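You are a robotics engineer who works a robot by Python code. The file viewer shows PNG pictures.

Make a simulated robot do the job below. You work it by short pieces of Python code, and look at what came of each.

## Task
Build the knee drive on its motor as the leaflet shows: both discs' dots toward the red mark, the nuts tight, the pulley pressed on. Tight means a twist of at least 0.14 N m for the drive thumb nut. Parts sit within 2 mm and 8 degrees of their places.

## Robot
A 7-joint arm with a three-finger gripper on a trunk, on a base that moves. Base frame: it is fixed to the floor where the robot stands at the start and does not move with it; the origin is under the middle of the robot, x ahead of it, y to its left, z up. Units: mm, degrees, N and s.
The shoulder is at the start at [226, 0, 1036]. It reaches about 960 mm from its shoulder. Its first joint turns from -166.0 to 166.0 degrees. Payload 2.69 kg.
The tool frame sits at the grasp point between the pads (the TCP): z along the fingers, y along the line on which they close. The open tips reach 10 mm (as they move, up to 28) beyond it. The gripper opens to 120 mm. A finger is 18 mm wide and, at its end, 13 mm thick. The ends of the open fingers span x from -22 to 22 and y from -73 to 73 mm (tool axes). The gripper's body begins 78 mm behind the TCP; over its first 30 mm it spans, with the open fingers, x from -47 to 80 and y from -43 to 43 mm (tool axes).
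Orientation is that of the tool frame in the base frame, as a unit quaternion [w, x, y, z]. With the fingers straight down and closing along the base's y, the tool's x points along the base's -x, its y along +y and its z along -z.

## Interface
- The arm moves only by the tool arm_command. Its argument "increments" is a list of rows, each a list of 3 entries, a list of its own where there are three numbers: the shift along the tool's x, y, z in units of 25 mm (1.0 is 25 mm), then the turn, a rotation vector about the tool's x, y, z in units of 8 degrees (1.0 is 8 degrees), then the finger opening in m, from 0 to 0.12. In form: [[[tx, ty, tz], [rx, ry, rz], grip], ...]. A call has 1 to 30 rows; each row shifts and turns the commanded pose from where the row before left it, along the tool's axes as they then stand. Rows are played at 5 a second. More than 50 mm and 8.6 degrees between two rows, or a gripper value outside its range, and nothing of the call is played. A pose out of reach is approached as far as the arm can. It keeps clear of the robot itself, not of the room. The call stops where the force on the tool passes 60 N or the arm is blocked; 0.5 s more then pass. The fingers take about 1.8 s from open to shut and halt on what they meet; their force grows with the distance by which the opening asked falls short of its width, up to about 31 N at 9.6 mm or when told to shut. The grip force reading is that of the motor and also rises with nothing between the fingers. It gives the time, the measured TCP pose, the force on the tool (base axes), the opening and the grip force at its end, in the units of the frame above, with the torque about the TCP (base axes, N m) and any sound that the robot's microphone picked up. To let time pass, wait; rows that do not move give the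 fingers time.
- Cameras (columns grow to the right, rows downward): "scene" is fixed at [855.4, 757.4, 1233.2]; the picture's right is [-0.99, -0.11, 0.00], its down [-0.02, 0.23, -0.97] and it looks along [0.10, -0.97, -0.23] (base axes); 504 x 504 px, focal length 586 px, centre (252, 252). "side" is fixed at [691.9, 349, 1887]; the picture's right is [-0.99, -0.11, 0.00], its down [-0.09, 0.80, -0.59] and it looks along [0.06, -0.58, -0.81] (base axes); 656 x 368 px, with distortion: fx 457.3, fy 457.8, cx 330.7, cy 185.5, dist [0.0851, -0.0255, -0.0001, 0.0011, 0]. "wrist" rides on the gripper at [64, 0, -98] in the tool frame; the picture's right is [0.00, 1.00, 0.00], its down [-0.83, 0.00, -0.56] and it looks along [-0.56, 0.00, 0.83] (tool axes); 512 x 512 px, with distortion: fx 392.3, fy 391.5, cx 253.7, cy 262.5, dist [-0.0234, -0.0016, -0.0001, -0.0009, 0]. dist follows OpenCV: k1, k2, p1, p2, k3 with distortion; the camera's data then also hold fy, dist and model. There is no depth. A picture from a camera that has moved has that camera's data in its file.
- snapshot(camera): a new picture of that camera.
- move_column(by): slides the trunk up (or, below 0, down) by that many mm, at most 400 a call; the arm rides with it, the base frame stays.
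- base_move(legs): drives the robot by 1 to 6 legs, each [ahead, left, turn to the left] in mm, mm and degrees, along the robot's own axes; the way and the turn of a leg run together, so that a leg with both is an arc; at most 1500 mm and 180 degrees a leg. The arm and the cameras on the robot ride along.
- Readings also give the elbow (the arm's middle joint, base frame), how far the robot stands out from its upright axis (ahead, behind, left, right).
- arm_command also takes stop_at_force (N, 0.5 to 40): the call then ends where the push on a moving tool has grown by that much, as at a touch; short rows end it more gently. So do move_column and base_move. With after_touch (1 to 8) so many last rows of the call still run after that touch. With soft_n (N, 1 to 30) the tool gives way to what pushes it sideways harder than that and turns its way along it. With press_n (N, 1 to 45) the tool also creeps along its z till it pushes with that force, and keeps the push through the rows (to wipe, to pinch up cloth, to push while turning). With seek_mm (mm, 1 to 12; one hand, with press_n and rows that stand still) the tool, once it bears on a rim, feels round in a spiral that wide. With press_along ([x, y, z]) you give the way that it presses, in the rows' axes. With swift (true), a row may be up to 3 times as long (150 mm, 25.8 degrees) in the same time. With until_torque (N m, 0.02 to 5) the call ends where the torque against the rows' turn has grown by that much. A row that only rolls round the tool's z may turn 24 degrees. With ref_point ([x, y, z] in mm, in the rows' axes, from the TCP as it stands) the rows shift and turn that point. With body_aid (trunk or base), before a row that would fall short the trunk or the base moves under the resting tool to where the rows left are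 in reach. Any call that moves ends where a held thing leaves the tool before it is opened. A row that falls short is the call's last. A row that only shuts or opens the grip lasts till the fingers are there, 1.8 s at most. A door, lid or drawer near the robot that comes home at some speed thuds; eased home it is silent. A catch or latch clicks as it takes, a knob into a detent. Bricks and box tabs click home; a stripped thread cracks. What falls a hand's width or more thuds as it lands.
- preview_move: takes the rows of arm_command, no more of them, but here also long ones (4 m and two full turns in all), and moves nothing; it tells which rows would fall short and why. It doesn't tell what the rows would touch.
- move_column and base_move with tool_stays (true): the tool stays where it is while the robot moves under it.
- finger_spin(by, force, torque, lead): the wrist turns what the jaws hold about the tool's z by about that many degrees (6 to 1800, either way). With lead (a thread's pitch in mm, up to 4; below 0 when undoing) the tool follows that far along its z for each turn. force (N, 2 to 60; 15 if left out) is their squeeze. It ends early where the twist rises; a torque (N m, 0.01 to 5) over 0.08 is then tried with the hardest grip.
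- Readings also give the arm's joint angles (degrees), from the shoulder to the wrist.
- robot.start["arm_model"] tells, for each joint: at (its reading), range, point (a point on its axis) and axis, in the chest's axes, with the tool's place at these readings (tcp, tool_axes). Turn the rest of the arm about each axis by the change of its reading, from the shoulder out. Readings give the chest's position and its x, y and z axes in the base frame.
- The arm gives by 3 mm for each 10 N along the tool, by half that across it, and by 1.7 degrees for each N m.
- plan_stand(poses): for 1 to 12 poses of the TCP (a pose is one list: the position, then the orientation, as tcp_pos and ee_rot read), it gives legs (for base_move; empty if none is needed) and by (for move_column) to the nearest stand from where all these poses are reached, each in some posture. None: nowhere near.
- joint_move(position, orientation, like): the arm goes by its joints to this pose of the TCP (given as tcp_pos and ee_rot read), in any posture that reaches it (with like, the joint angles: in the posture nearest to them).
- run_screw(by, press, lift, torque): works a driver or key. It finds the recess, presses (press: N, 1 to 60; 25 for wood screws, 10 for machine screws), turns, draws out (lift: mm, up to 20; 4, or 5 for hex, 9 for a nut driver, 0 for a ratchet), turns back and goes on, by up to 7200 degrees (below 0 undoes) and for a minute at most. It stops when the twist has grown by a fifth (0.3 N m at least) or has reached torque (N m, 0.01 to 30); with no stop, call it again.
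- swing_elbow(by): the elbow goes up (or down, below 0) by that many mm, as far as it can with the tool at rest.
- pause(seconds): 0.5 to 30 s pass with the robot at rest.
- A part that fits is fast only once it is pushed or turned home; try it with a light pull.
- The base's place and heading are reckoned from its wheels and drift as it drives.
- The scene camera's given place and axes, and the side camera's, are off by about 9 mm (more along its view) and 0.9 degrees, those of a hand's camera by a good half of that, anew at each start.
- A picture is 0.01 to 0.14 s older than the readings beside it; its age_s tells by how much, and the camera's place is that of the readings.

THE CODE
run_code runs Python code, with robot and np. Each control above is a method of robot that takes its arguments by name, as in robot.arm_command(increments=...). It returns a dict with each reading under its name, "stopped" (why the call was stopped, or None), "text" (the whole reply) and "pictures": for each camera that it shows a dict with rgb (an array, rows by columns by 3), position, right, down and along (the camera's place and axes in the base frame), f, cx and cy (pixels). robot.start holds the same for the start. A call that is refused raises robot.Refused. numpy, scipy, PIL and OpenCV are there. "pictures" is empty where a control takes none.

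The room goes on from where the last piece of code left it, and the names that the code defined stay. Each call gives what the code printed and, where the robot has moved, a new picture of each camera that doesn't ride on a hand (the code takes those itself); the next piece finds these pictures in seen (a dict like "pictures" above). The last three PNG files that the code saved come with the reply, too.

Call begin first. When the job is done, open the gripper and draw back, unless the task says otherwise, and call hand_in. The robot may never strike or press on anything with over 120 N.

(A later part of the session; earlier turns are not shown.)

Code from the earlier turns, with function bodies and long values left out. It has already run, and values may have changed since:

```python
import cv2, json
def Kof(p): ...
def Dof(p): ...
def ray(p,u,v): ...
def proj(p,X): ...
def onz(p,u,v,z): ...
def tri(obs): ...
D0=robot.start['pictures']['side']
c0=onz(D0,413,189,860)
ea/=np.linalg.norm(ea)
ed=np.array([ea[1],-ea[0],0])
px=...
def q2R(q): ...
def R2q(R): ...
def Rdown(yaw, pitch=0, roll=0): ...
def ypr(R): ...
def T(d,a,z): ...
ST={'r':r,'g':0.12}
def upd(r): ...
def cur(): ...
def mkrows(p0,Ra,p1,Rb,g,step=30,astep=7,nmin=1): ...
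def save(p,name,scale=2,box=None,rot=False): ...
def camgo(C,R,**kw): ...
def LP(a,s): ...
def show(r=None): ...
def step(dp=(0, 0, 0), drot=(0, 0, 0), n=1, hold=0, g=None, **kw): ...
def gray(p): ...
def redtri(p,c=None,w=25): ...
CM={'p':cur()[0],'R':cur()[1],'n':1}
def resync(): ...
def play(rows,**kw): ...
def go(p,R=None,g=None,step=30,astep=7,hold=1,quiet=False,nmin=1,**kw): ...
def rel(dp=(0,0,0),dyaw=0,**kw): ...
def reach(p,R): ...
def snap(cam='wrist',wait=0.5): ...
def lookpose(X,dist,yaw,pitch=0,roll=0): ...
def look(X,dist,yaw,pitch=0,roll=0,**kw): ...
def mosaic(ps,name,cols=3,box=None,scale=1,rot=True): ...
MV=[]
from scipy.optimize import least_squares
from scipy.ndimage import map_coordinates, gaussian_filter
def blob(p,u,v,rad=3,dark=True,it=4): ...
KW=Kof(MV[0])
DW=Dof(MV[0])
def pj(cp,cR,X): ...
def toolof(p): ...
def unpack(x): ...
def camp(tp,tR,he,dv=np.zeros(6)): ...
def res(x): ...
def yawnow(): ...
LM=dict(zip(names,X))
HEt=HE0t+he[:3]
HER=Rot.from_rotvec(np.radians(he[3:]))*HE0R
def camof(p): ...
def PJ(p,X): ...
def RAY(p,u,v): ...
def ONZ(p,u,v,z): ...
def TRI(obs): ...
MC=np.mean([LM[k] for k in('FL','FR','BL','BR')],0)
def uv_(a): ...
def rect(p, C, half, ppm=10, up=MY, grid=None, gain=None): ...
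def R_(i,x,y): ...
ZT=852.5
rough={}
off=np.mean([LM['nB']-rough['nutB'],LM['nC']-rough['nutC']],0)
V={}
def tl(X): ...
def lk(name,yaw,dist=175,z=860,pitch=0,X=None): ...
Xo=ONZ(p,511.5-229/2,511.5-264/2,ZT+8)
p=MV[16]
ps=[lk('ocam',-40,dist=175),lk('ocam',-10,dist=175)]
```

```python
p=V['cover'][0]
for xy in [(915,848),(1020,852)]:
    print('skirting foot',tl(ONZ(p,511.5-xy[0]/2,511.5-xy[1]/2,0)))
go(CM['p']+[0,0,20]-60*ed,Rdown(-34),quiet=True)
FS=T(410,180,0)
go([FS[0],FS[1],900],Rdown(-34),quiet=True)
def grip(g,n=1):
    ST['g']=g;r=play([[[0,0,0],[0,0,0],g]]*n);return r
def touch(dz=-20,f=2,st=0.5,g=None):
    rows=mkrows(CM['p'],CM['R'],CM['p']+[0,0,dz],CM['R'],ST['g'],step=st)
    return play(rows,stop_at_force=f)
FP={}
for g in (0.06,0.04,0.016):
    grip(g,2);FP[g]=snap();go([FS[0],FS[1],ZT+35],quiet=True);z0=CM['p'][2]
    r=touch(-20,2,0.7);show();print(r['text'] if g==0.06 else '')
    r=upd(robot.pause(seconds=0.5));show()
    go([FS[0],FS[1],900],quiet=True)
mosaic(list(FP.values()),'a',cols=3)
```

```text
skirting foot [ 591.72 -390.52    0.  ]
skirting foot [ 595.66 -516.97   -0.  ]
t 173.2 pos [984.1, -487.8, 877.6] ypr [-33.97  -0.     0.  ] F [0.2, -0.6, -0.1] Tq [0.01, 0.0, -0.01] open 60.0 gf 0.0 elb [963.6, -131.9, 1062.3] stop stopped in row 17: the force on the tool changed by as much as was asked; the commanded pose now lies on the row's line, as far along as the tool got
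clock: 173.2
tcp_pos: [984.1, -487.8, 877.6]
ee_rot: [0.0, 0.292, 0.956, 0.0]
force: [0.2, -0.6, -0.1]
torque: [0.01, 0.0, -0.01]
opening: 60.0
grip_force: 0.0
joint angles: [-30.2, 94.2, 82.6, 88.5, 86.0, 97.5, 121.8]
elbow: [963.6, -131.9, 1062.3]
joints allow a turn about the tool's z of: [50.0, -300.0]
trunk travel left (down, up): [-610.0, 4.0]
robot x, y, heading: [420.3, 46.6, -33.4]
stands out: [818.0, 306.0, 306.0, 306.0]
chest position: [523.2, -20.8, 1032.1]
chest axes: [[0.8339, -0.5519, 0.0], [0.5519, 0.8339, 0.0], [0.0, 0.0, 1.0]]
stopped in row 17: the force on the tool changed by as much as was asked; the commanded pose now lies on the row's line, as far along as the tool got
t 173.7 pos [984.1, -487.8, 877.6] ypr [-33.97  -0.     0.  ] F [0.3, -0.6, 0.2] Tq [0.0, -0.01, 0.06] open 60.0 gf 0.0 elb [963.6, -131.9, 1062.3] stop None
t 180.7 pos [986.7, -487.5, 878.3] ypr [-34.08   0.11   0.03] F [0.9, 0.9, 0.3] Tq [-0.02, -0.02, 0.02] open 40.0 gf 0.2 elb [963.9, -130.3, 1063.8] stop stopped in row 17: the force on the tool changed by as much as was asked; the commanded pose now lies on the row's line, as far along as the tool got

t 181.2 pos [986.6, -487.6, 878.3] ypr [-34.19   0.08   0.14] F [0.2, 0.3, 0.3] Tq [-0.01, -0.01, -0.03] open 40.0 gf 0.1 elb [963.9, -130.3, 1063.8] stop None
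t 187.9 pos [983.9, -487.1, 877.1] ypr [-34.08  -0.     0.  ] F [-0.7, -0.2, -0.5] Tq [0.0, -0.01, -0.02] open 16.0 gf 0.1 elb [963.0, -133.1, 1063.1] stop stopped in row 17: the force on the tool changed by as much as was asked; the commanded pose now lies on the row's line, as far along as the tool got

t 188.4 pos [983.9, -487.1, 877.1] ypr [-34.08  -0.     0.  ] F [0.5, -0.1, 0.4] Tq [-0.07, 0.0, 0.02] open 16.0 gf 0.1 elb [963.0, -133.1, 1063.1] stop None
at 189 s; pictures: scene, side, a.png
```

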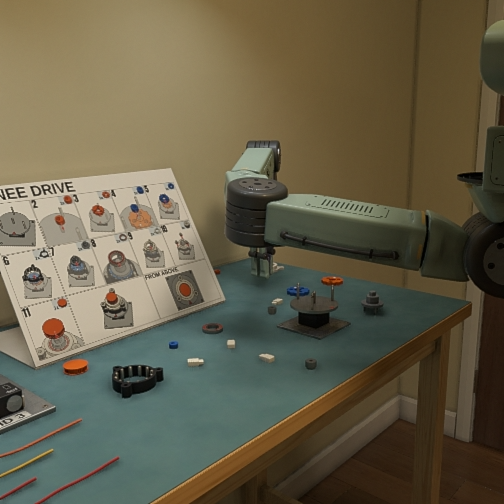

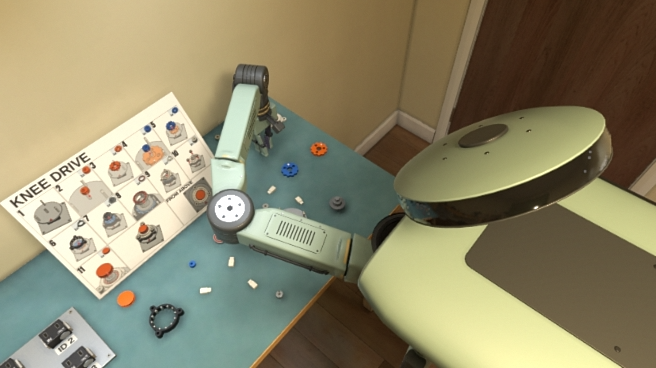

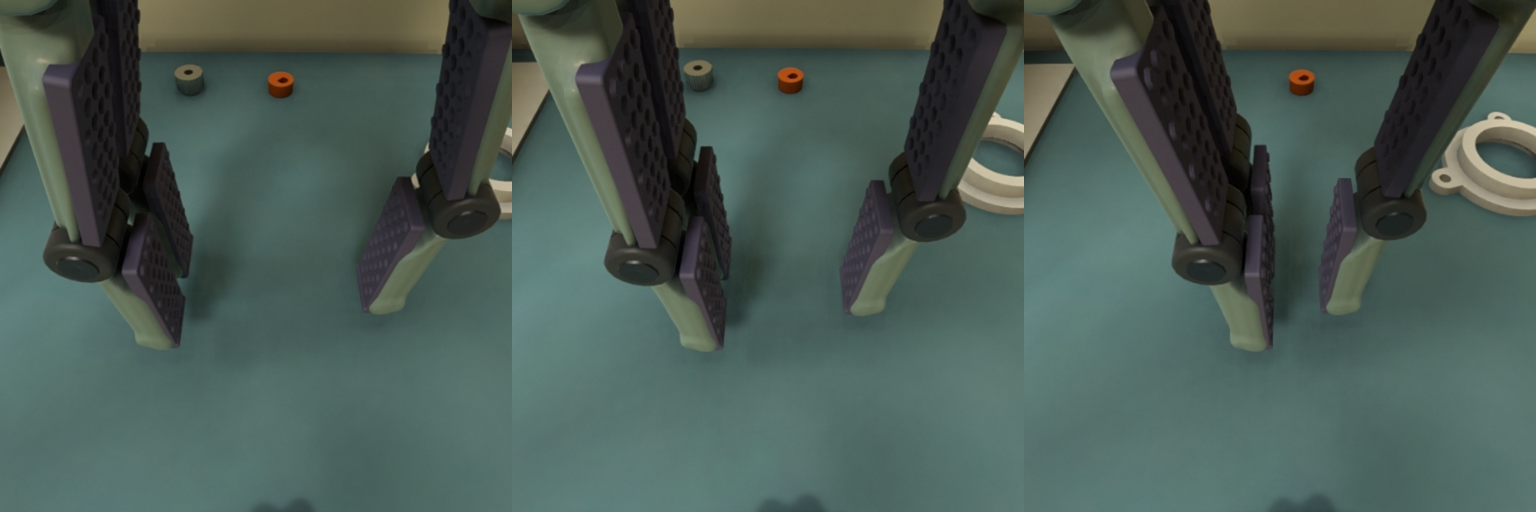

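```python
def circ(c,r,a0=0,a1=360,n=None,R=None):
    n=n or max(16,int(r*abs(a1-a0)/360*7))
    a=np.radians(np.linspace(a0,a1,n,endpoint=abs(a1-a0)<360))
    P=np.stack([np.cos(a),np.sin(a),0*a],1)*r;Tn=np.stack([-np.sin(a),np.cos(a),0*a],1)
    if R is not None: P=R.apply(P);Tn=R.apply(Tn)
    return np.array(c,float)+P,Tn
def seg(a,b,n=8,m=0.1):
    a=np.array(a,float);b=np.array(b,float);t=np.linspace(m,1-m,n)[:,None]
    return a+(b-a)*t,np.tile((b-a)/np.linalg.norm(b-a),(n,1))
def cat(cs): return np.concatenate([c[0] for c in cs]),np.concatenate([c[1] for c in cs])
def fimg(p):
    if 'fl' not in p: p['fl']=gaussian_filter(p['rgb'].astype(np.float32),(0.5,0.5,0))
    return p['fl']
def edges(p,cam,P,Tn,w,thr=3):
    uv=pj(*cam,P);t=pj(*cam,P+Tn*0.05)-uv;t/=np.linalg.norm(t,axis=1)[:,None];nn=np.stack([t[:,1],-t[:,0]],1)
    s=np.arange(-w-1,w+1.01,0.25);im=fimg(p);prof=0
    for o in(-0.8,0,0.8):
        q=uv[:,None]+s[None,:,None]*nn[:,None]+o*t[:,None]
        prof=prof+np.stack([map_coordinates(im[...,c],[q[...,1],q[...,0]],order=1,mode='nearest') for c in range(3)],-1)/3
    g=np.linalg.norm(prof[:,4:]-prof[:,:-4],axis=-1)/1.732;g=gaussian_filter(g,(0,1.2));ss=s[2:-2]
    pk=np.zeros_like(g,bool);pk[:,1:-1]=(g[:,1:-1]>=g[:,2:])&(g[:,1:-1]>g[:,:-2])
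    sc=np.where(pk,np.sqrt(g)*np.exp(-0.5*(ss/(w*0.8))**2),0);i=sc.argmax(1).clip(1,g.shape[1]-2);k=np.arange(len(i))
    a,b,c=g[k,i-1],g[k,i],g[k,i+1];d=ss[i]+0.25*np.clip(0.5*(a-c)/(a-2*b+c-1e-9),-1,1)
    ok=(sc.max(1)>0)&(b>thr)&(uv.min(1)>4)&(uv.max(1)<507)
    return uv+d[:,None]*nn,nn,ok,b
def efit(pics,model,x0,prior,camf=None,ws=(4,2.5,1.5,1.5),maskf=None,thr=3,verbose=True):
    # model(x,i)->(P,T); camf(x,i)->camera pose; prior: sigma for each parameter
    x=np.array(x0,float);x0=x.copy();prior=np.array(prior,float)
    camf=camf or (lambda x,i:camof(pics[i]))
    for w in ws:
        E=[]
        for i,p in enumerate(pics):
            P,Tn=model(x,i);q,nn,ok,b=edges(p,camf(x,i),P,Tn,w,thr)
            if maskf: ok&=maskf(p,q,P)
            E.append((q,nn,ok))
        def f(x):
            return np.concatenate([((pj(*camf(x,i),model(x,i)[0])-q)*nn).sum(1)[ok]/0.3 for i,(q,nn,ok) in enumerate(E)]+[(x-x0)/prior])
        s=least_squares(f,x,loss='cauchy',f_scale=max(1,w/1.5),x_scale=np.minimum(prior,1));x=s.x
    e=f(x)[:-len(x)]*0.3
    if verbose: print('fit',x,'n',len(e),'med',round(float(np.median(np.abs(e))),2),'inl',round(float((np.abs(e)<0.6).mean()),2))
    return x
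def overlay(p,P,cam=None,half=None,size=512,col=(0,255,0),gain=None,c=None):
    uv=pj(*(cam or camof(p)),P)
    if c is None: c=(uv.min(0)+uv.max(0))/2
    half=half or (uv.max(0)-uv.min(0)).max()/2*1.15+4
    sc=size/(2*half);A=np.array([[-sc,0,size/2+sc*c[0]],[0,-sc,size/2+sc*c[1]]])
    im=cv2.warpAffine(p['rgb'],A,(size,size),flags=cv2.INTER_CUBIC)
    if gain:
        f=im.astype(float);lo,hi=np.percentile(f,0.5),np.percentile(f,99.5);im=(np.clip((f-lo)/(hi-lo),0,1)**gain*255).astype(np.uint8)
    for q in uv@A[:,:2].T+A[:,2]: cv2.circle(im,(int(round(q[0]*8)),int(round(q[1]*8))),9,col,-1,cv2.LINE_AA,3)
    return im
# plate top circle
def m_plate(x,i): return circ(x[:3],x[3],n=120)
x=efit(MV[:16],m_plate,[MC[0],MC[1],894.7,42],[2,2,2,2]);PL=x
def near(p,C):
    d=camof(p)[0]-C;return np.degrees(np.arctan2(d[1],d[0]))
def cylfit(name,c0_,r,h,extra=(),zb=ZT):
    ps=V[name]
    def m(x,i):
        a=near(ps[i],c0_)
        return cat([circ([x[0],x[1],x[2]],x[3]),circ([x[0],x[1],x[4]],x[3],a-55,a+55)]+[circ(x[:3],x[5+k]) for k in range(len(extra))])
    x=efit(ps,m,[c0_[0],c0_[1],zb+h,r,zb,*extra],[5,5,3,2,3]+[2]*len(extra),ws=(5,3,2,1.5,1.5))
    return x,[overlay(p,m(x,i)[0],size=384) for i,p in enumerate(ps)]
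def mos(name,i,x,y): return (V[name][i],383.5-x/2,389.5-y/2)
ims=[];G={}
for name,o,r,h,ex in [('bearing',[(0,280,250),(1,297,254)],18.5,7,(12.5,)),('bcam',[(0,306,254),(1,286,235)],7.5,8,()),('pulley',[(0,281,240),(1,288,238)],18,12,())]:
    c,e=TRI([mos(name,*a) for a in o]);print(name,c,e)
    G[name],im=cylfit(name,c,r,c[2]-ZT,ex);ims+=im
c,e=TRI([(V['ocam'][0],511.5-396/1.5,511.5-368/1.5),(V['ocam'][1],511.5-399/1.5,511.5-361/1.5)]);print(c,e)
G['ocam'],im=cylfit('ocam',c,7.5,c[2]-ZT);ims+=im
mosaic(ims,'a',cols=4,rot=False)
```

```text
fit [ 871.15 -241.07  894.78   43.03] n 1804 med 0.13 inl 0.95
bearing [1051.64 -202.27  854.11] [0.17, 0.17]
Traceback (most recent call last):
  File "code22", line 69, in <module>
    G[name],im=cylfit(name,c,r,c[2]-ZT,ex);ims+=im
               ~~~~~~^^^^^^^^^^^^^^^^^^^^^
  File "code22", line 63, in cylfit
    x=efit(ps,m,[c0_[0],c0_[1],zb+h,r,zb,*extra],[5,5,3,2,3]+[2]*len(extra),ws=(5,3,2,1.5,1.5))
  File "code22", line 39, in efit
    s=least_squares(f,x,loss='cauchy',f_scale=max(1,w/1.5),x_scale=np.minimum(prior,1));x=s.x
  File "code22", line 38, in f
    return np.concatenate([((pj(*camf(x,i),model(x,i)[0])-q)*nn).sum(1)[ok]/0.3 for i,(q,nn,ok) in enumerate(E)]+[(x-x0)/prior])
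                             ~~~~~~~~~~~~~~~~~~~~~~~~~~~~^~
ValueError: operands could not be broadcast together with shapes (254,2) (255,2)
at 189 s; pictures: none, as the robot has not moved
```

```python
def circ(c,r,a0=0,a1=360,n=None,R=None):
    n=n or max(12,int(abs(a1-a0)/6))
    a=np.radians(np.linspace(a0,a1,n,endpoint=abs(a1-a0)<359.9))
    P=np.stack([np.cos(a),np.sin(a),0*a],1)*r;Tn=np.stack([-np.sin(a),np.cos(a),0*a],1)
    if R is not None: P=R.apply(P);Tn=R.apply(Tn)
    return np.array(c,float)+P,Tn
ims=[];G={}
for name,o,r,h,ex in [('bearing',[(0,280,250),(1,297,254)],18.5,7,(12.5,)),('bcam',[(0,306,254),(1,286,235)],7.5,8,()),('pulley',[(0,281,240),(1,288,238)],18,12,())]:
    c,e=TRI([mos(name,*a) for a in o]);print(name,c,e)
    G[name],im=cylfit(name,c,r,h,ex,zb=c[2]-h);ims+=im
c,e=TRI([(V['ocam'][0],511.5-396/1.5,511.5-368/1.5),(V['ocam'][1],511.5-399/1.5,511.5-361/1.5)]);print(c,e)
G['ocam'],im=cylfit('ocam',c,7.5,8,zb=c[2]-8);ims+=im
mosaic(ims,'a',cols=4,rot=False)
```

```text
bearing [1051.64 -202.27  854.11] [0.17, 0.17]
fit [1051.39 -202.14  855.73   18.87  848.97   12.52] n 275 med 0.25 inl 0.86
bcam [1099.86 -121.01  857.2 ] [0.01, 0.01]
fit [1099.62 -121.04  857.95    7.73  850.09] n 156 med 0.11 inl 0.92
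pulley [1224.26  -19.34  861.53] [0.01, 0.01]
fit [1224.36  -19.25  862.64   17.84  849.03] n 146 med 0.08 inl 0.92
[1110.62 -578.27  857.79] [0.31, 0.31]
fit [1111.16 -578.77  857.43    7.84  850.02] n 150 med 0.19 inl 0.63
at 189 s; pictures: a.png
```

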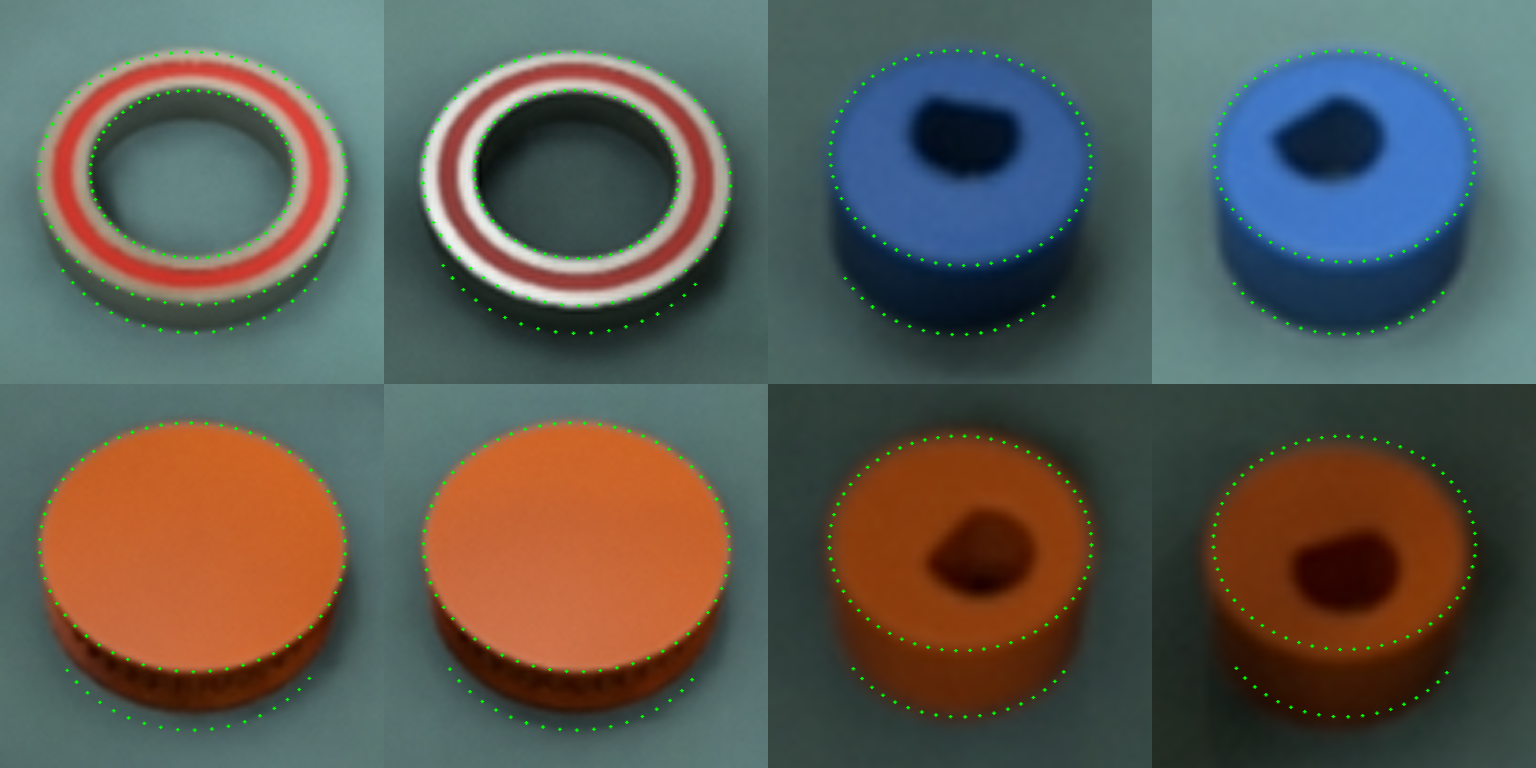

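```python
ZT=850.0
def lobes(c,th,r0,a1,a2,ph,n=220,R=None):
    f=np.linspace(0,2*np.pi,n,endpoint=False);u=11*(f-np.radians(ph))
    r=r0+a1*np.cos(u)+a2*np.cos(2*u);dr=-11*a1*np.sin(u)-22*a2*np.sin(2*u);a=f+np.radians(th)
    e=np.stack([np.cos(a),np.sin(a),0*a],1);t=np.stack([-np.sin(a),np.cos(a),0*a],1)
    Tn=dr[:,None]*e+r[:,None]*t;return np.array(c)+r[:,None]*e,Tn/np.linalg.norm(Tn,axis=1)[:,None]
def discm(c,th,s):
    # s: r0,a1,a2,phase,rbore,rpcd,rhole,rdotpos,rdot,holephase
    c=np.array(c)
    return cat([lobes(c,th,*s[:4]),circ(c,s[4],n=40)]+[circ(c+s[5]*uv_(th+s[9]+120*k),s[6],n=20) for k in range(3)]+[circ(c+s[7]*uv_(th),s[8],n=20)])
ims=[]
def viewcam(ps,x,i,k):
    # views after the first may shift a little
    c,R=camof(ps[i]);return (c+x[k+3*(i-1):k+3*i] if i else c),R
for name,o,dot,ph in [('odisc',[(0,294,235),(1,276,236)],[(0,370,232),(1,297,182)],-8),('bdisc',[(0,275,243),(1,306,250)],[(0,260,186),(1,367,219)],-8)]:
    c,e=TRI([mos(name,*a) for a in o]);d,e=TRI([mos(name,*a) for a in dot]);th=np.degrees(np.arctan2(*(d-c)[1::-1]));print(c,d,th,np.linalg.norm(d-c))
    ps=V[name];best=[]
    for ph in (-8,8):
        m=lambda x,i:discm(x[:3],x[3],x[4:14])
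        x=efit(ps,m,[c[0],c[1],857.5,th,23,1.3,-0.2,ph,8,15,4.3,17.5,2.8,60,0,0,0],[3,3,.5,5,2,1,.5,5,1,2,1,2,1,3,1,1,1],camf=lambda x,i:viewcam(ps,x,i,14))
        best.append(x)
    x=max(best,key=lambda x:x[5]);G[name]=x
    ims+=[overlay(p,m(x,i)[0],viewcam(ps,x,i,14),size=384) for i,p in enumerate(ps)]
def earm(c,th,r,re,rh,zt):
    c=np.array(c);cs=[]
    for k in range(3):
        a=th+120*k;q=c+r*uv_(a);q[2]=zt;cs+=[circ(q,rh,n=20),circ(q,re,a-80,a+80,n=16)]
    return cs
def ringm(c,th,s):
    c=np.array(c)
    return cat(earm(c,th,s[0],s[1],s[2],c[2])+[circ(c,s[3],th+120*k+18,th+120*k+102,n=20) for k in range(3)]+[circ(c+s[4]*uv_(th+30*k+s[6]),s[5],n=10) for k in range(12)])
hs=[TRI([mos('ring',0,*a),mos('ring',1,*b)])[0] for a,b in [((232,141),(138,233)),((455,237),(353,138)),((226,355),(371,349))]]
c=np.mean(hs,0);th=np.degrees(np.arctan2(*(hs[0]-c)[1::-1]));print(hs,c,th,np.linalg.norm(hs[0]-c))
ps=V['ring'];m=lambda x,i:ringm(x[:3],x[3],x[4:11])
x=efit(ps,m,[*c,th,36,6.5,2.8,30,25,1.8,0,0,0,0],[3,3,2,5,1,1,1,2,2,1,3,1,1,1],camf=lambda x,i:viewcam(ps,x,i,11));G['ring']=x
ims+=[overlay(p,m(x,i)[0],viewcam(ps,x,i,11),size=384) for i,p in enumerate(ps)]
def coverm(c,th,s):
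    c=np.array(c);ct=c+[0,0,s[4]]
    return cat(earm(c,th,s[0],s[1],s[2],c[2])+[circ(ct,s[5]),circ(ct,s[6])]+[circ(c,s[3],th+120*k+18,th+120*k+102,n=20) for k in range(3)])
hs=[TRI([mos('cover',0,*a),mos('cover',1,*b)])[0] for a,b in [((161,266),(199,360)),((339,132),(196,152)),((419,330),(415,235))]]
c=np.mean(hs,0);th=np.degrees(np.arctan2(*(hs[0]-c)[1::-1]));print(hs,c,th,np.linalg.norm(hs[0]-c))
ps=V['cover'];m=lambda x,i:coverm(x[:3],x[3],x[4:11])
x=efit(ps,m,[*c,th,36,6.5,2.8,30,8,18.7,25,0,0,0],[3,3,2,5,1,1,1,2,3,1,2,1,1,1],camf=lambda x,i:viewcam(ps,x,i,11));G['cover']=x
ims+=[overlay(p,m(x,i)[0],viewcam(ps,x,i,11),size=384) for i,p in enumerate(ps)]
mosaic(ims,'a',cols=4,rot=False)
```

```text
[ 835.09 -522.39  858.52] [ 829.97 -538.53  858.61] -107.57674315689492 16.927819310312174
fit [ 835.84 -522.64  857.61 -107.46   23.57   -1.49   -0.18   -8.24    7.94   14.62    4.29   17.17    2.69   59.97    0.76    0.05   -0.31] n 680 med 0.06 inl 1.0
fit [ 835.84 -522.64  857.61 -107.46   23.57    1.49   -0.18    8.13    7.94   14.62    4.29   17.17    2.69   59.97    0.76    0.05   -0.31] n 680 med 0.06 inl 1.0
[ 909.89 -438.23  857.17] [ 916.37 -454.31  857.07] -68.05059327901755 17.341967520944294
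fit [ 910.23 -438.45  857.49  -68.6    23.48    1.48   -0.17   -8.28    7.95   14.62    4.29   17.19    2.67   59.93    1.15   -0.64   -0.31] n 680 med 0.07 inl 1.0
fit [ 910.23 -438.45  857.49  -68.6    23.48   -1.48   -0.17    8.08    7.95   14.62    4.29   17.19    2.67   59.93    1.15   -0.64   -0.3 ] n 680 med 0.07 inl 1.0
[array([1120.09,   53.52,  869.45]), array([1151.25,    0.25,  869.34]), array([1089.33,   -0.14,  869.6 ])] [1120.22   17.88  869.46] 90.22357448276372 35.64276990933685
fit [1120.53   18.01  869.44   90.19   35.68    6.4     2.63   30.7    25.65    1.56   -0.02    0.78    0.24    0.23] n 572 med 0.1 inl 0.97
[array([1004.12, -591.08,  853.49]), array([1019.2 , -652.08,  853.97]), array([ 958.56, -634.71,  854.19])] [ 993.96 -625.96  853.88] 73.75611753545743 36.33203600060615
fit [ 993.89 -626.2   854.13   74.12   36.39    6.66    2.78   31.42    8.12   18.96   25.3     0.01   -0.51    0.08] n 570 med 0.07 inl 0.96
at 189 s; pictures: a.png
```

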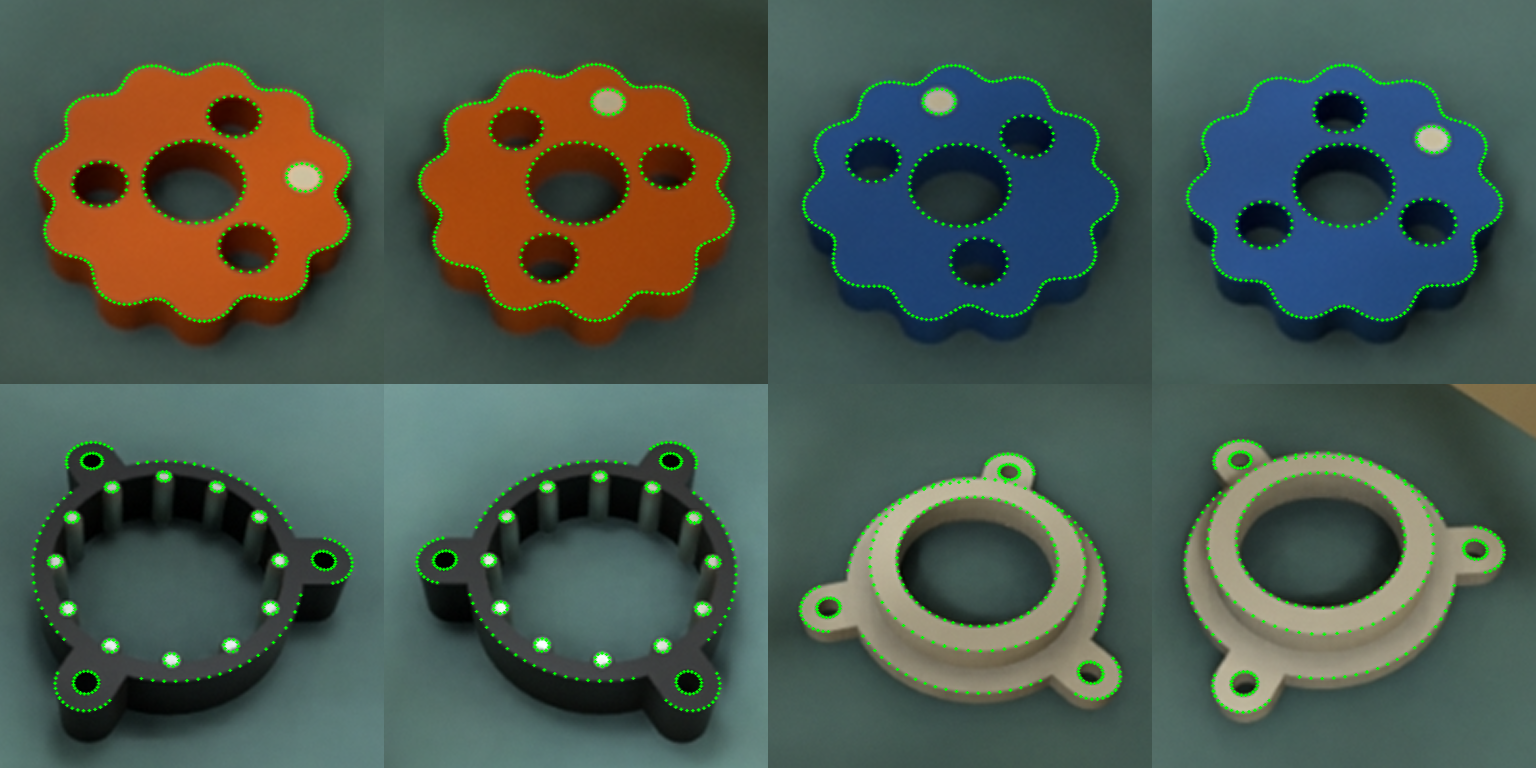

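```python
c,e=TRI([mos('carrier',0,279,226),mos('carrier',1,310,217),mos('carrier',2,277,226)]);print(c,e,tl(c))
rough['carrier']=c.copy()
go([900,-430,985],Rdown(40),g=0.12,quiet=True)
ps=[]
for yaw,pitch in [(90,25),(130,28),(165,25)]:
    X_=np.array([c[0],c[1],868]);P,R=lookpose(X_,205,yaw,pitch);print(tl(P))
    go(P+[0,0,45],R,quiet=True);print(ST['r']['elbow'])
    ps.append(lk('carrier',yaw,dist=205,pitch=pitch,X=X_));go(P+[0,0,45],R,quiet=True)
mosaic([p for p in ps if p],'a',cols=3,box=(192,200,320,328),scale=4)
```

```text
[ 761.12 -328.59  891.19] [0.55, 0.76, 0.46] [135.5  185.72 891.19]
[178.09 122.92 912.45]
[911.9, -177.9, 1197.4]
carrier 90 elb [922.1, -185.3, 1175.8] J [-20.3, 113.6, 92.1, 111.3, 55.4, 101.2, -32.5] None
[210.63 164.38 908.42]
[937.0, -116.1, 1178.8]
carrier 130 elb [943.1, -115.5, 1159.1] J [-32.2, 110.9, 93.1, 105.9, 47.8, 97.8, -54.8] None
[207.18 210.6  912.45]
[936.0, -13.5, 1166.3]
carrier 165 elb [944.6, -12.0, 1144.3] J [-49.9, 108.0, 87.3, 113.8, 47.4, 89.0, -80.9] None
at 204 s; pictures: scene, side, a.png
```

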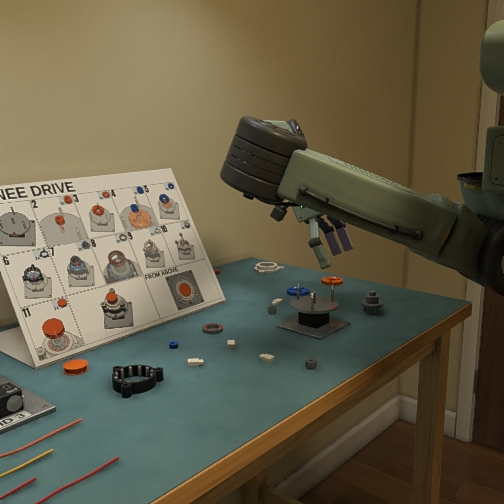

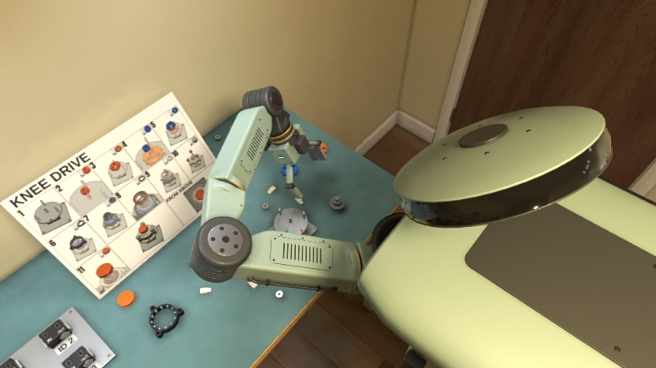

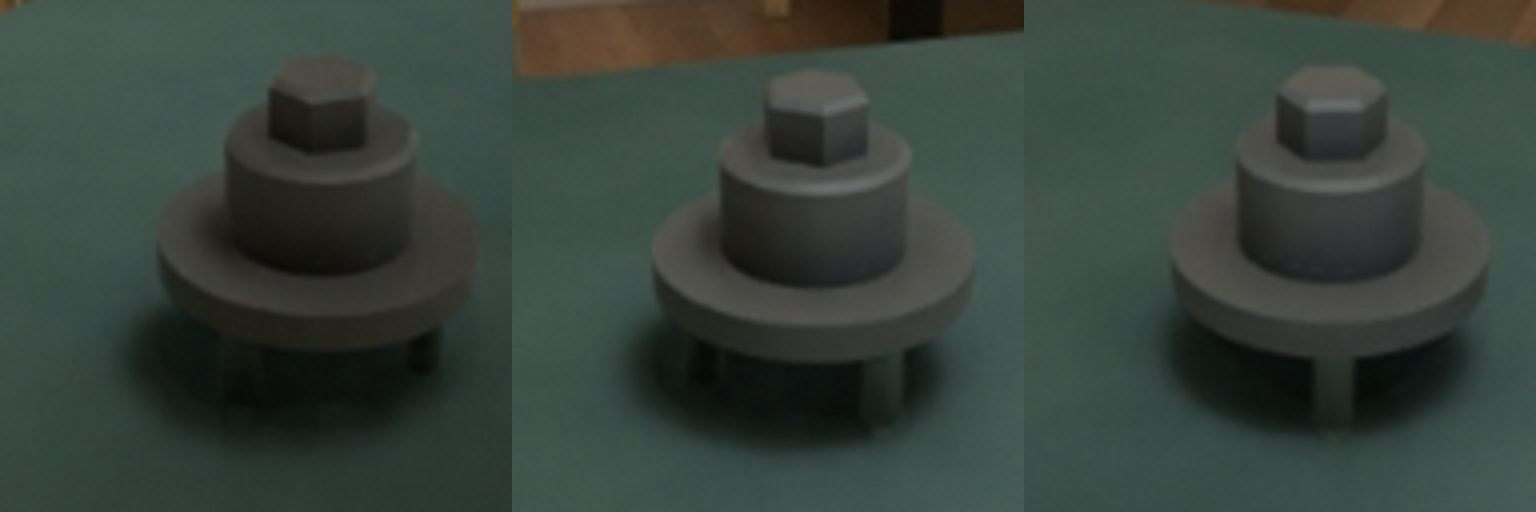

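```python
def hexm(c,th,af,ks=range(6),n=6):
    rv=af/2/np.cos(np.pi/6);c=np.array(c)
    return [seg(c+rv*uv_(th+60*k-30),c+rv*uv_(th+60*k+30),n,0.2) for k in ks]
def sil(camc,c,r,z0,z1,n=6):
    d=np.array(camc[:2])-c[:2];a=np.degrees(np.arctan2(d[1],d[0]));b=np.degrees(np.arccos(r/np.linalg.norm(d)))
    return [seg(np.array([c[0],c[1],z0])+r*uv_(a+s*b),np.array([c[0],c[1],z1])+r*uv_(a+s*b),n,0.1) for s in(-1,1)]
ps=V['carrier'];cc=rough['carrier']
d=camof(ps[5])[0]-cc;th0=np.degrees(np.arctan2(d[1],d[0]));print(th0)
def m(x,i):
    a=near(ps[i],cc);X_=lambda z:np.array([x[0],x[1],z]);th=x[2]
    k0=int(round((a-th0)/60))
    cs=[circ(X_(x[3]),x[4],a-120,a+120),circ(X_(x[5]),x[4],a-60,a+60),circ(X_(x[3]),x[6],a-60,a+60),circ(X_(x[7]),x[6],a-60,a+60)]
    cs+=hexm(X_(x[8]),th,x[9],[k0],8)+hexm(X_(x[10]),th,x[9],[k0],8)+hexm(X_(x[11]),th,x[12],[k0+2,k0+3,k0+4])
    if i>=3:
        cs+=sil(camof(ps[i])[0],X_(0),x[6],x[3]+4,x[7]-1)
        k=int(round((a-th0)/120));cs+=sil(camof(ps[i])[0],X_(0)+x[13]*uv_(th+x[15]+120*k),x[14],ZT+1,ZT+8)
    return cat(cs)
x=efit(ps,m,[cc[0],cc[1],th0,868.5,21,863.5,12.4,882,883,12,890,891,10.5,14.6,2.6,0]+[0]*15,[3,3,5,3,2,3,1,3,3,2,3,3,2,1,1,2]+[1]*15,camf=lambda x,i:viewcam(ps,x,i,16),thr=1.5,ws=(3,2.5,2,1.5,1.5))
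G['carrier']=x
mosaic([overlay(p,m(x,i)[0],viewcam(ps,x,i,16),size=512,gain=0.8) for i,p in enumerate(ps)],'a',cols=3,rot=False)
```

```text
-15.94559022426008
fit [ 760.6  -328.5   -12.15  869.95   21.11  864.94   12.16  883.03  884.36   12.34  891.16  892.29   10.42   14.02    2.55   -0.36   -0.45    0.92    0.15
   -0.82   -0.28    0.02   -0.56   -1.78    2.64   -0.97    0.08    1.32    0.75   -0.99    0.16] n 657 med 0.11 inl 0.9
at 204 s; pictures: a.png
```

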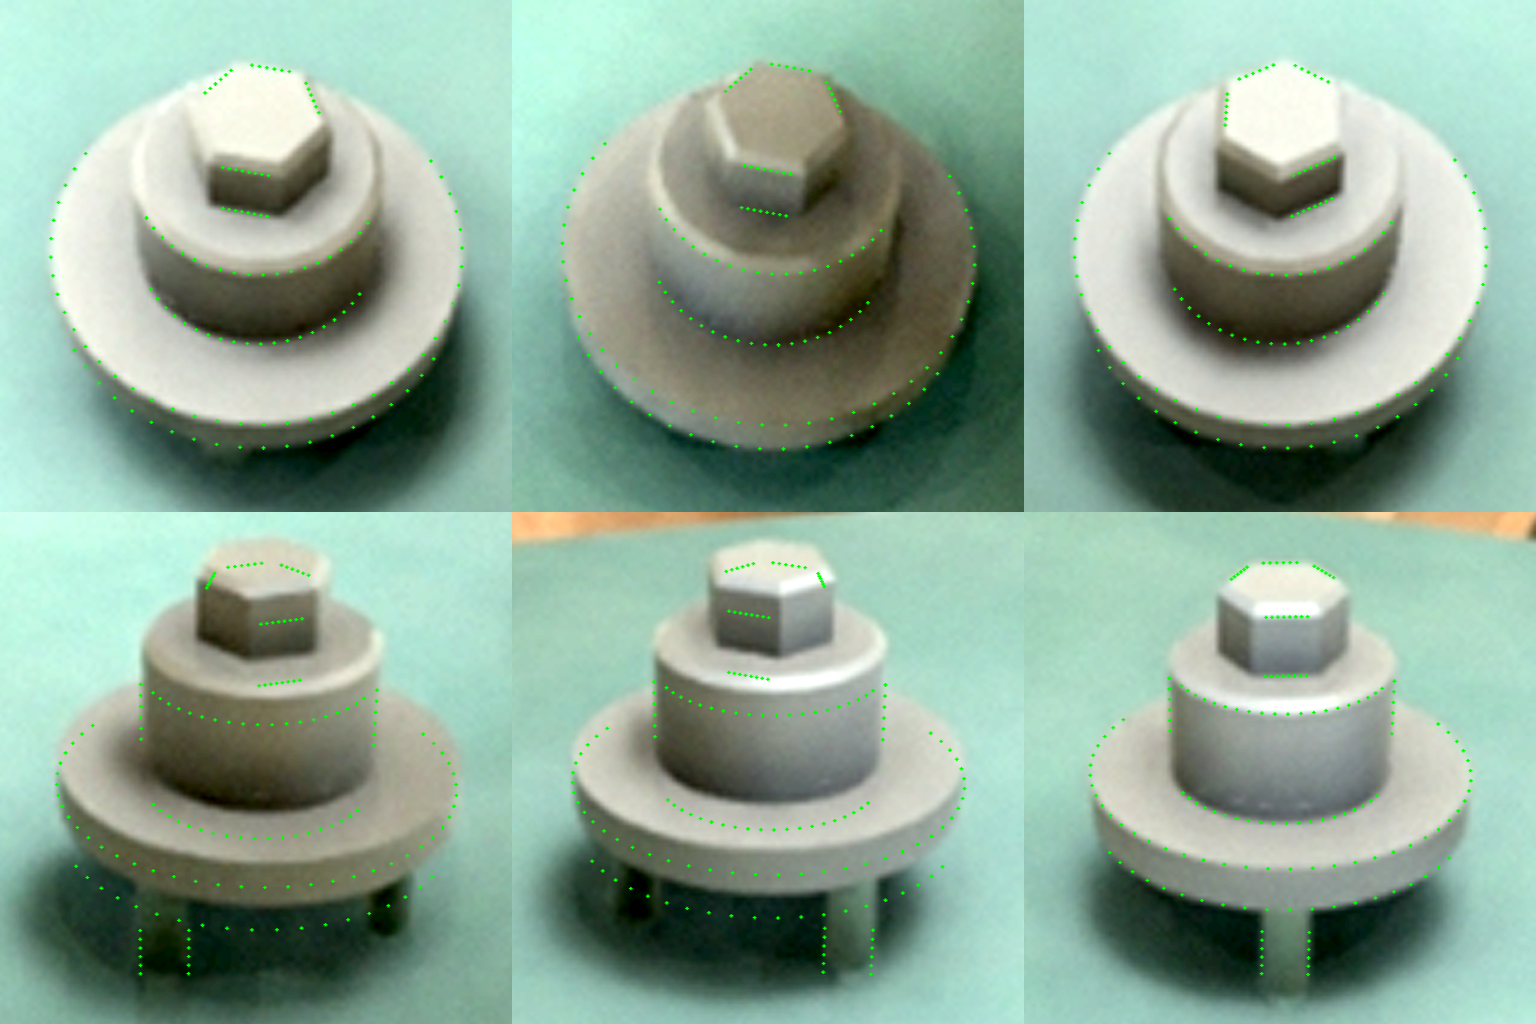

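```python
def camm(c,th,sgn,r=7.75,rh=3.15,fl=2.15,e=1.5,R=None):
    # c: centre of top face, th: heading of the flat's outward normal; sgn +1 orange, -1 blue
    c=np.array(c);h=c-sgn*e*uv_(th);b=np.degrees(np.arccos(fl/rh))
    return cat([circ(c,r,n=48),circ(h,rh,th+b+8,th+360-b-8,n=24),seg(h+rh*uv_(th-b),h+rh*uv_(th+b),10,0.2)])
ims=[]
for name,sgn,th in [('ocam',1,5),('bcam',-1,20)]:
    ps=V[name];g0=G[name]
    m=lambda x,i:camm(x[:3],x[3],sgn,*x[4:8])
    x=efit(ps,m,[g0[0],g0[1],858,th,7.75,3.15,2.15,1.5,0,0,0],[2,2,.2,20,.3,.3,.3,.3,1,1,.3],camf=lambda x,i:viewcam(ps,x,i,8),ws=(3,2.5,2,1.5,1.5))
    G[name+'D']=x;ims+=[overlay(p,m(x,i)[0],viewcam(ps,x,i,8),size=384) for i,p in enumerate(ps)]
mosaic(ims,'a',cols=4,rot=False)
HC=(HEt,HER)
def rayT(u,v):
    n=cv2.undistortPoints(np.array([[[u,v]]],float),KW,DW)[0,0];return HEt,HER.apply([n[0],n[1],1])
def onT(u,v,ax,val):
    o,d=rayT(u,v);return o+d*(val-o[ax])/d[ax]
def fingerlines(g,zt=27.5):
    cs=[]
    for y,x0,x1 in[(g/2,4,22),(g/2,-22,-4),(-g/2,-9,9)]:
        cs+=[seg([x0,y,zt],[x1,y,zt],10,0),seg([x0,y,zt],[x0,y,zt-34],14,0),seg([x1,y,zt],[x1,y,zt-34],14,0)]
    return cat(cs)[0]
mosaic([overlay(FP[g],fingerlines(g*1000),HC,size=768) for g in(0.06,0.016)],'b',cols=2,rot=False)
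```

```text
code27:4: RuntimeWarning: invalid value encountered in arccos
  c=np.array(c);h=c-sgn*e*uv_(th);b=np.degrees(np.arccos(fl/rh))
fit [1110.9  -578.55  858.     12.32    7.81    3.18    2.28    1.49    0.66   -0.41    0.16] n 164 med 0.06 inl 1.0
fit [1099.63 -121.06  858.     18.28    7.73    3.21    2.22    1.54    0.19   -0.04   -0.13] n 164 med 0.07 inl 0.93
at 204 s; pictures: a.png, b.png
```

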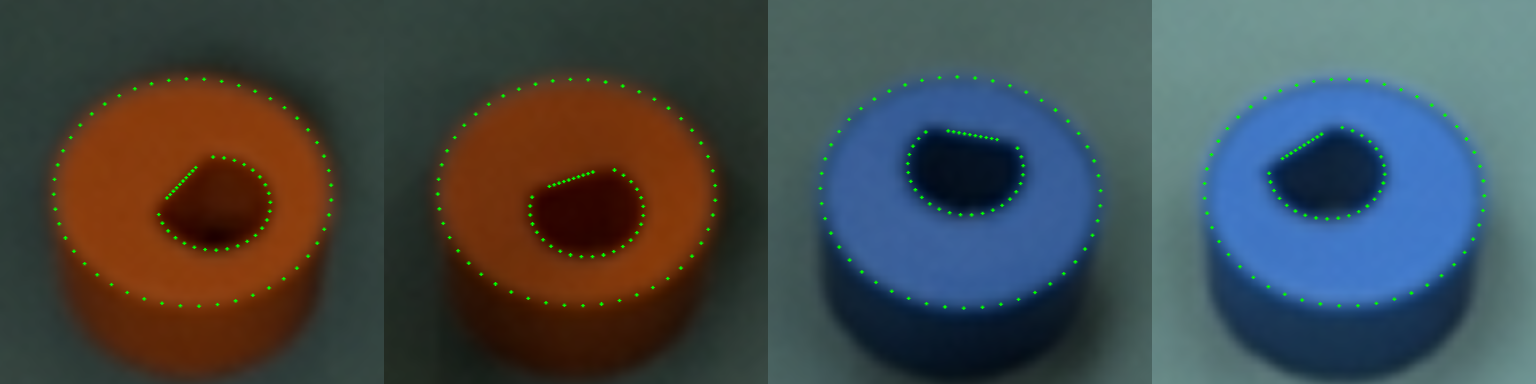

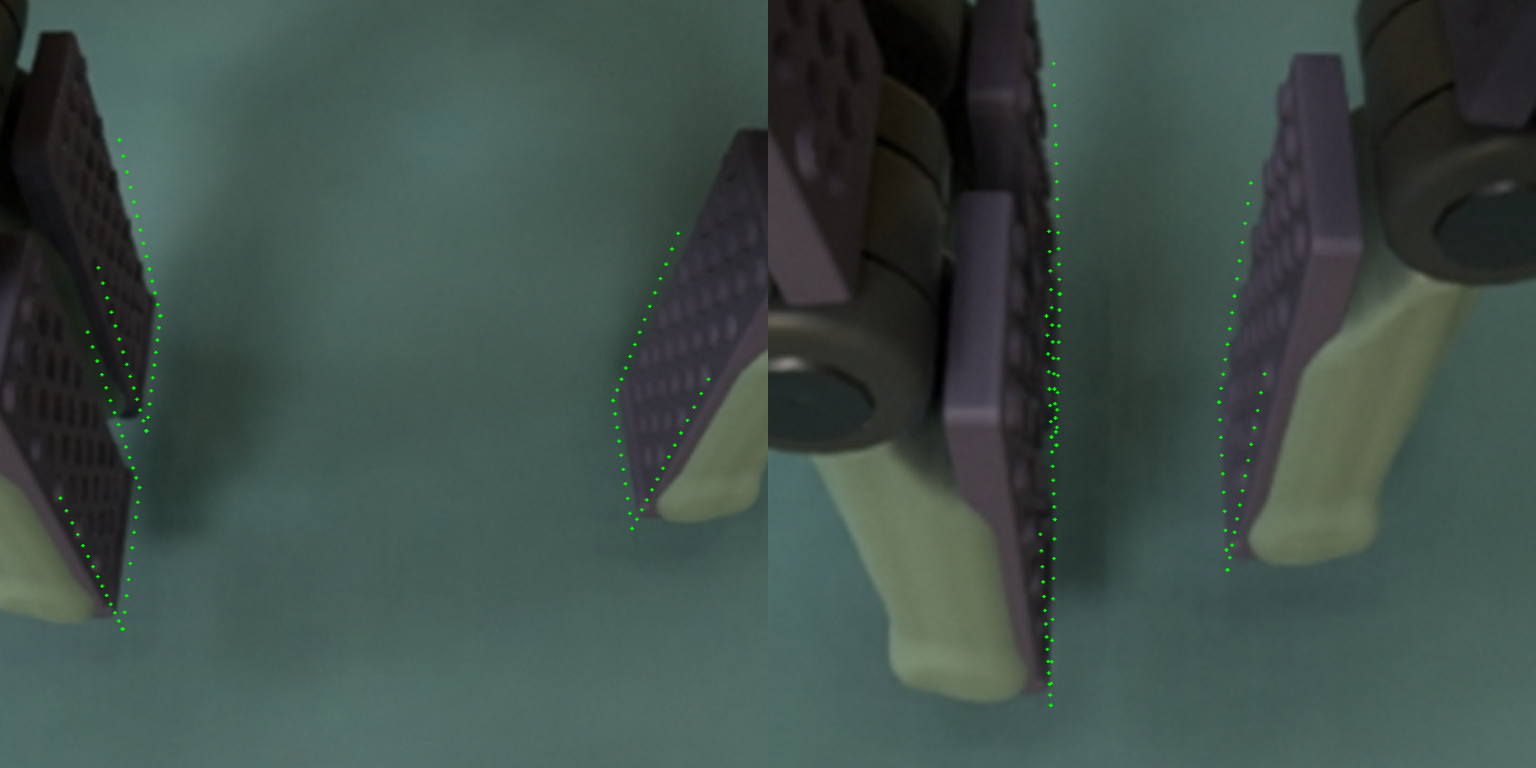

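```python
def touch(dz=-20,f=2,st=0.5,d=None):
    d=np.array([0,0,dz],float) if d is None else np.array(d,float)
    p0,Ra,n=CM['p'].copy(),CM['R'],CM['n']
    rows=mkrows(p0,Ra,p0+d,Ra,ST['g'],step=st);assert len(rows)<=30
    r=play(rows,stop_at_force=f)
    if r['stopped']:
        u=d/np.linalg.norm(d);CM['p']=p0+u*((cur()[0]-p0)@u);CM['R']=Ra;CM['n']=min(n,3)
    return r
def toolpose(p):
    c,R=camof(p);Rt=R*HER.inv();return c-Rt.apply(HEt),Rt
def fitcam(p,c,th,sgn,zs=0.1):
    m=lambda x,i:camm(x[:3],x[3],sgn,7.77,3.2,2.25,1.5)
    x=efit([p],m,[*c,th],[3,3,zs,10],ws=(5,3,2,1.5,1.5));return x,overlay(p,m(x,0)[0],size=384)
go(CM['p']+[0,0,25],Rdown(100,0),quiet=True)
go([950,-470,960],Rdown(0,0),g=0.04,quiet=True)
oc=np.array([1111.2,-578.7,858]);R=Rdown(-34,6)
go(oc-40*ed+[0,0,70],R,quiet=True)
go(oc-R.apply([0,0,50]),R,step=5,stop_at_force=4)
p=snap();x,im=fitcam(p,oc,12,1);tp,tR=toolpose(p);print('in tool',tR.inv().apply(x[:3]-tp))
mosaic([p],'a',scale=1.5);mosaic([im],'b',rot=False)
```

```text
t 214.4 pos [1105.0, -576.5, 906.6] ypr [-34.36   6.13  -0.03] F [-0.4, 0.4, -0.3] Tq [0.01, -0.03, 0.02] open 40.1 gf 0.0 elb [921.4, -241.9, 1087.9] stop None
   err [-1.87 -0.72 -1.13] J [-11.1, 98.2, 85.9, 45.7, 90.4, 93.6, 145.9]
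fit [1110.14 -578.15  858.02   13.38] n 82 med 0.11 inl 1.0
in tool [ 0.34  0.61 49.51]
at 215 s; pictures: scene, side, a.png, b.png
```

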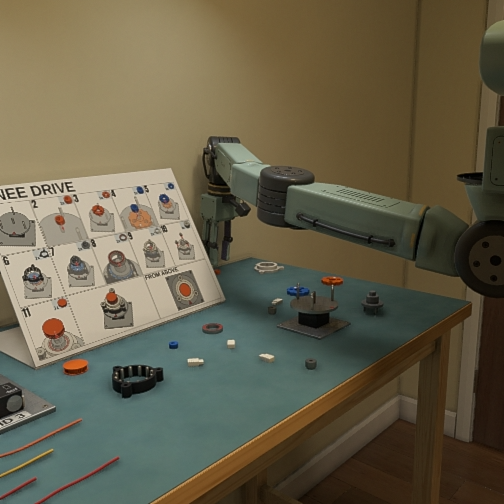

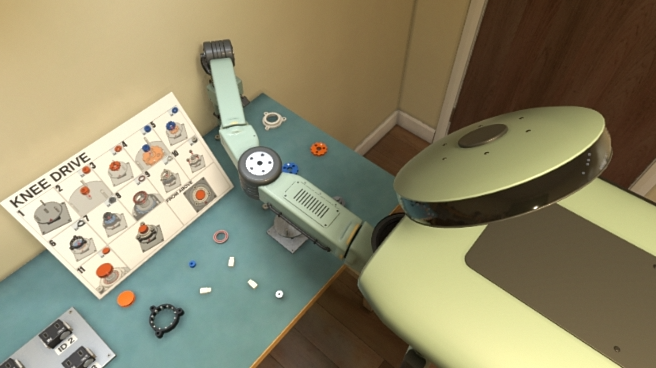

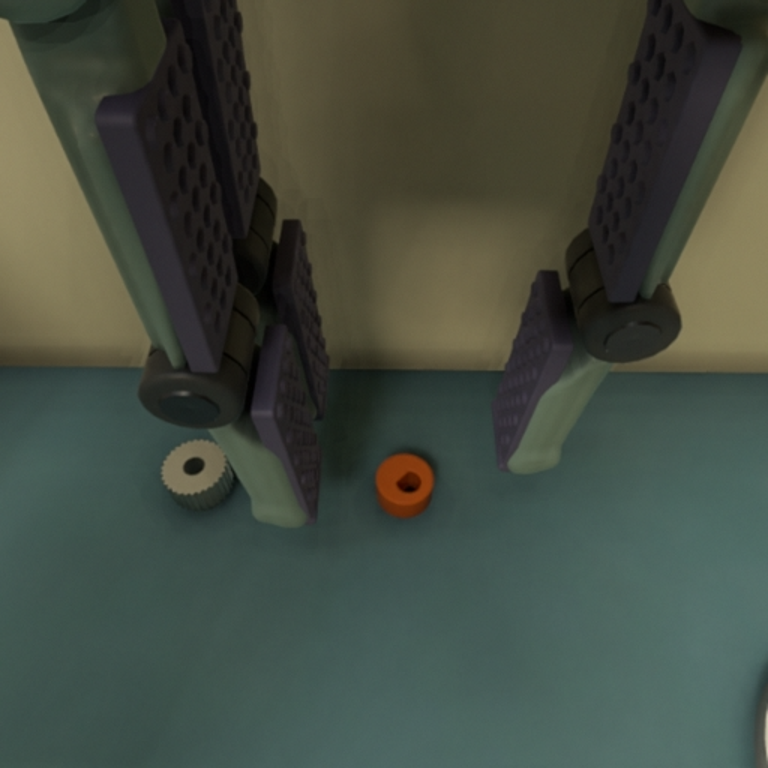

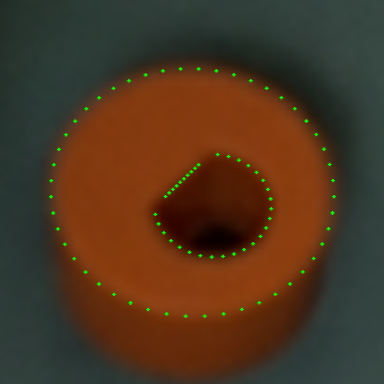

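```python
go(CM['p']+CM['R'].apply([0.3,0.5,20]),g=0.028,step=4,stop_at_force=4)
r=touch(d=CM['R'].apply([0,0,12]),f=2,st=0.5);show()
rel([0,0,0.8])
p=snap();x,im=fitcam(p,oc,12,1);tp,tR=toolpose(p);print('in tool',tR.inv().apply(x[:3]-tp))
grip(0.009,3);show()
p2=snap()
mosaic([p,p2],'a',cols=2,box=(156,110,336,290),scale=4)
```

```text
t 216.7 pos [1107.5, -576.3, 887.1] ypr [-34.36   6.13  -0.03] F [0.0, 0.7, -0.3] Tq [-0.03, -0.02, -0.01] open 27.9 gf 0.1 elb [923.7, -240.3, 1073.8] stop None
   err [-0.76  0.22 -0.48] J [-11.2, 96.7, 86.6, 46.0, 91.0, 92.1, 145.9]
t 220.5 pos [1109.8, -577.3, 880.8] ypr [-34.37   6.2    0.12] F [0.1, -0.4, -0.1] Tq [0.02, -0.02, -0.03] open 27.9 gf 0.0 elb [925.9, -242.5, 1073.8] stop stopped in row 17: the force on the tool changed by as much as was asked; the commanded pose now lies on the row's line, as far along as the tool got
t 221.1 pos [1110.2, -576.3, 882.3] ypr [-34.36   6.13  -0.03] F [0.4, -0.3, 0.1] Tq [0.01, -0.02, 0.03] open 27.9 gf 0.0 elb [923.5, -240.3, 1069.8] stop None
   err [1.49 0.58 0.82] J [-11.4, 96.2, 86.8, 46.2, 91.2, 91.5, 145.8]
fit [1109.73 -577.94  858.99   12.47] n 82 med 0.13 inl 1.0
in tool [ 1.24 -0.92 22.56]
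t 222.7 pos [1110.2, -576.3, 882.4] ypr [-34.36   6.13  -0.03] F [-0.5, 1.0, -0.1] Tq [0.02, -0.02, 0.03] open 15.3 gf 16.6 elb [923.5, -240.3, 1069.8] stop None
at 223 s; pictures: scene, side, a.png
```

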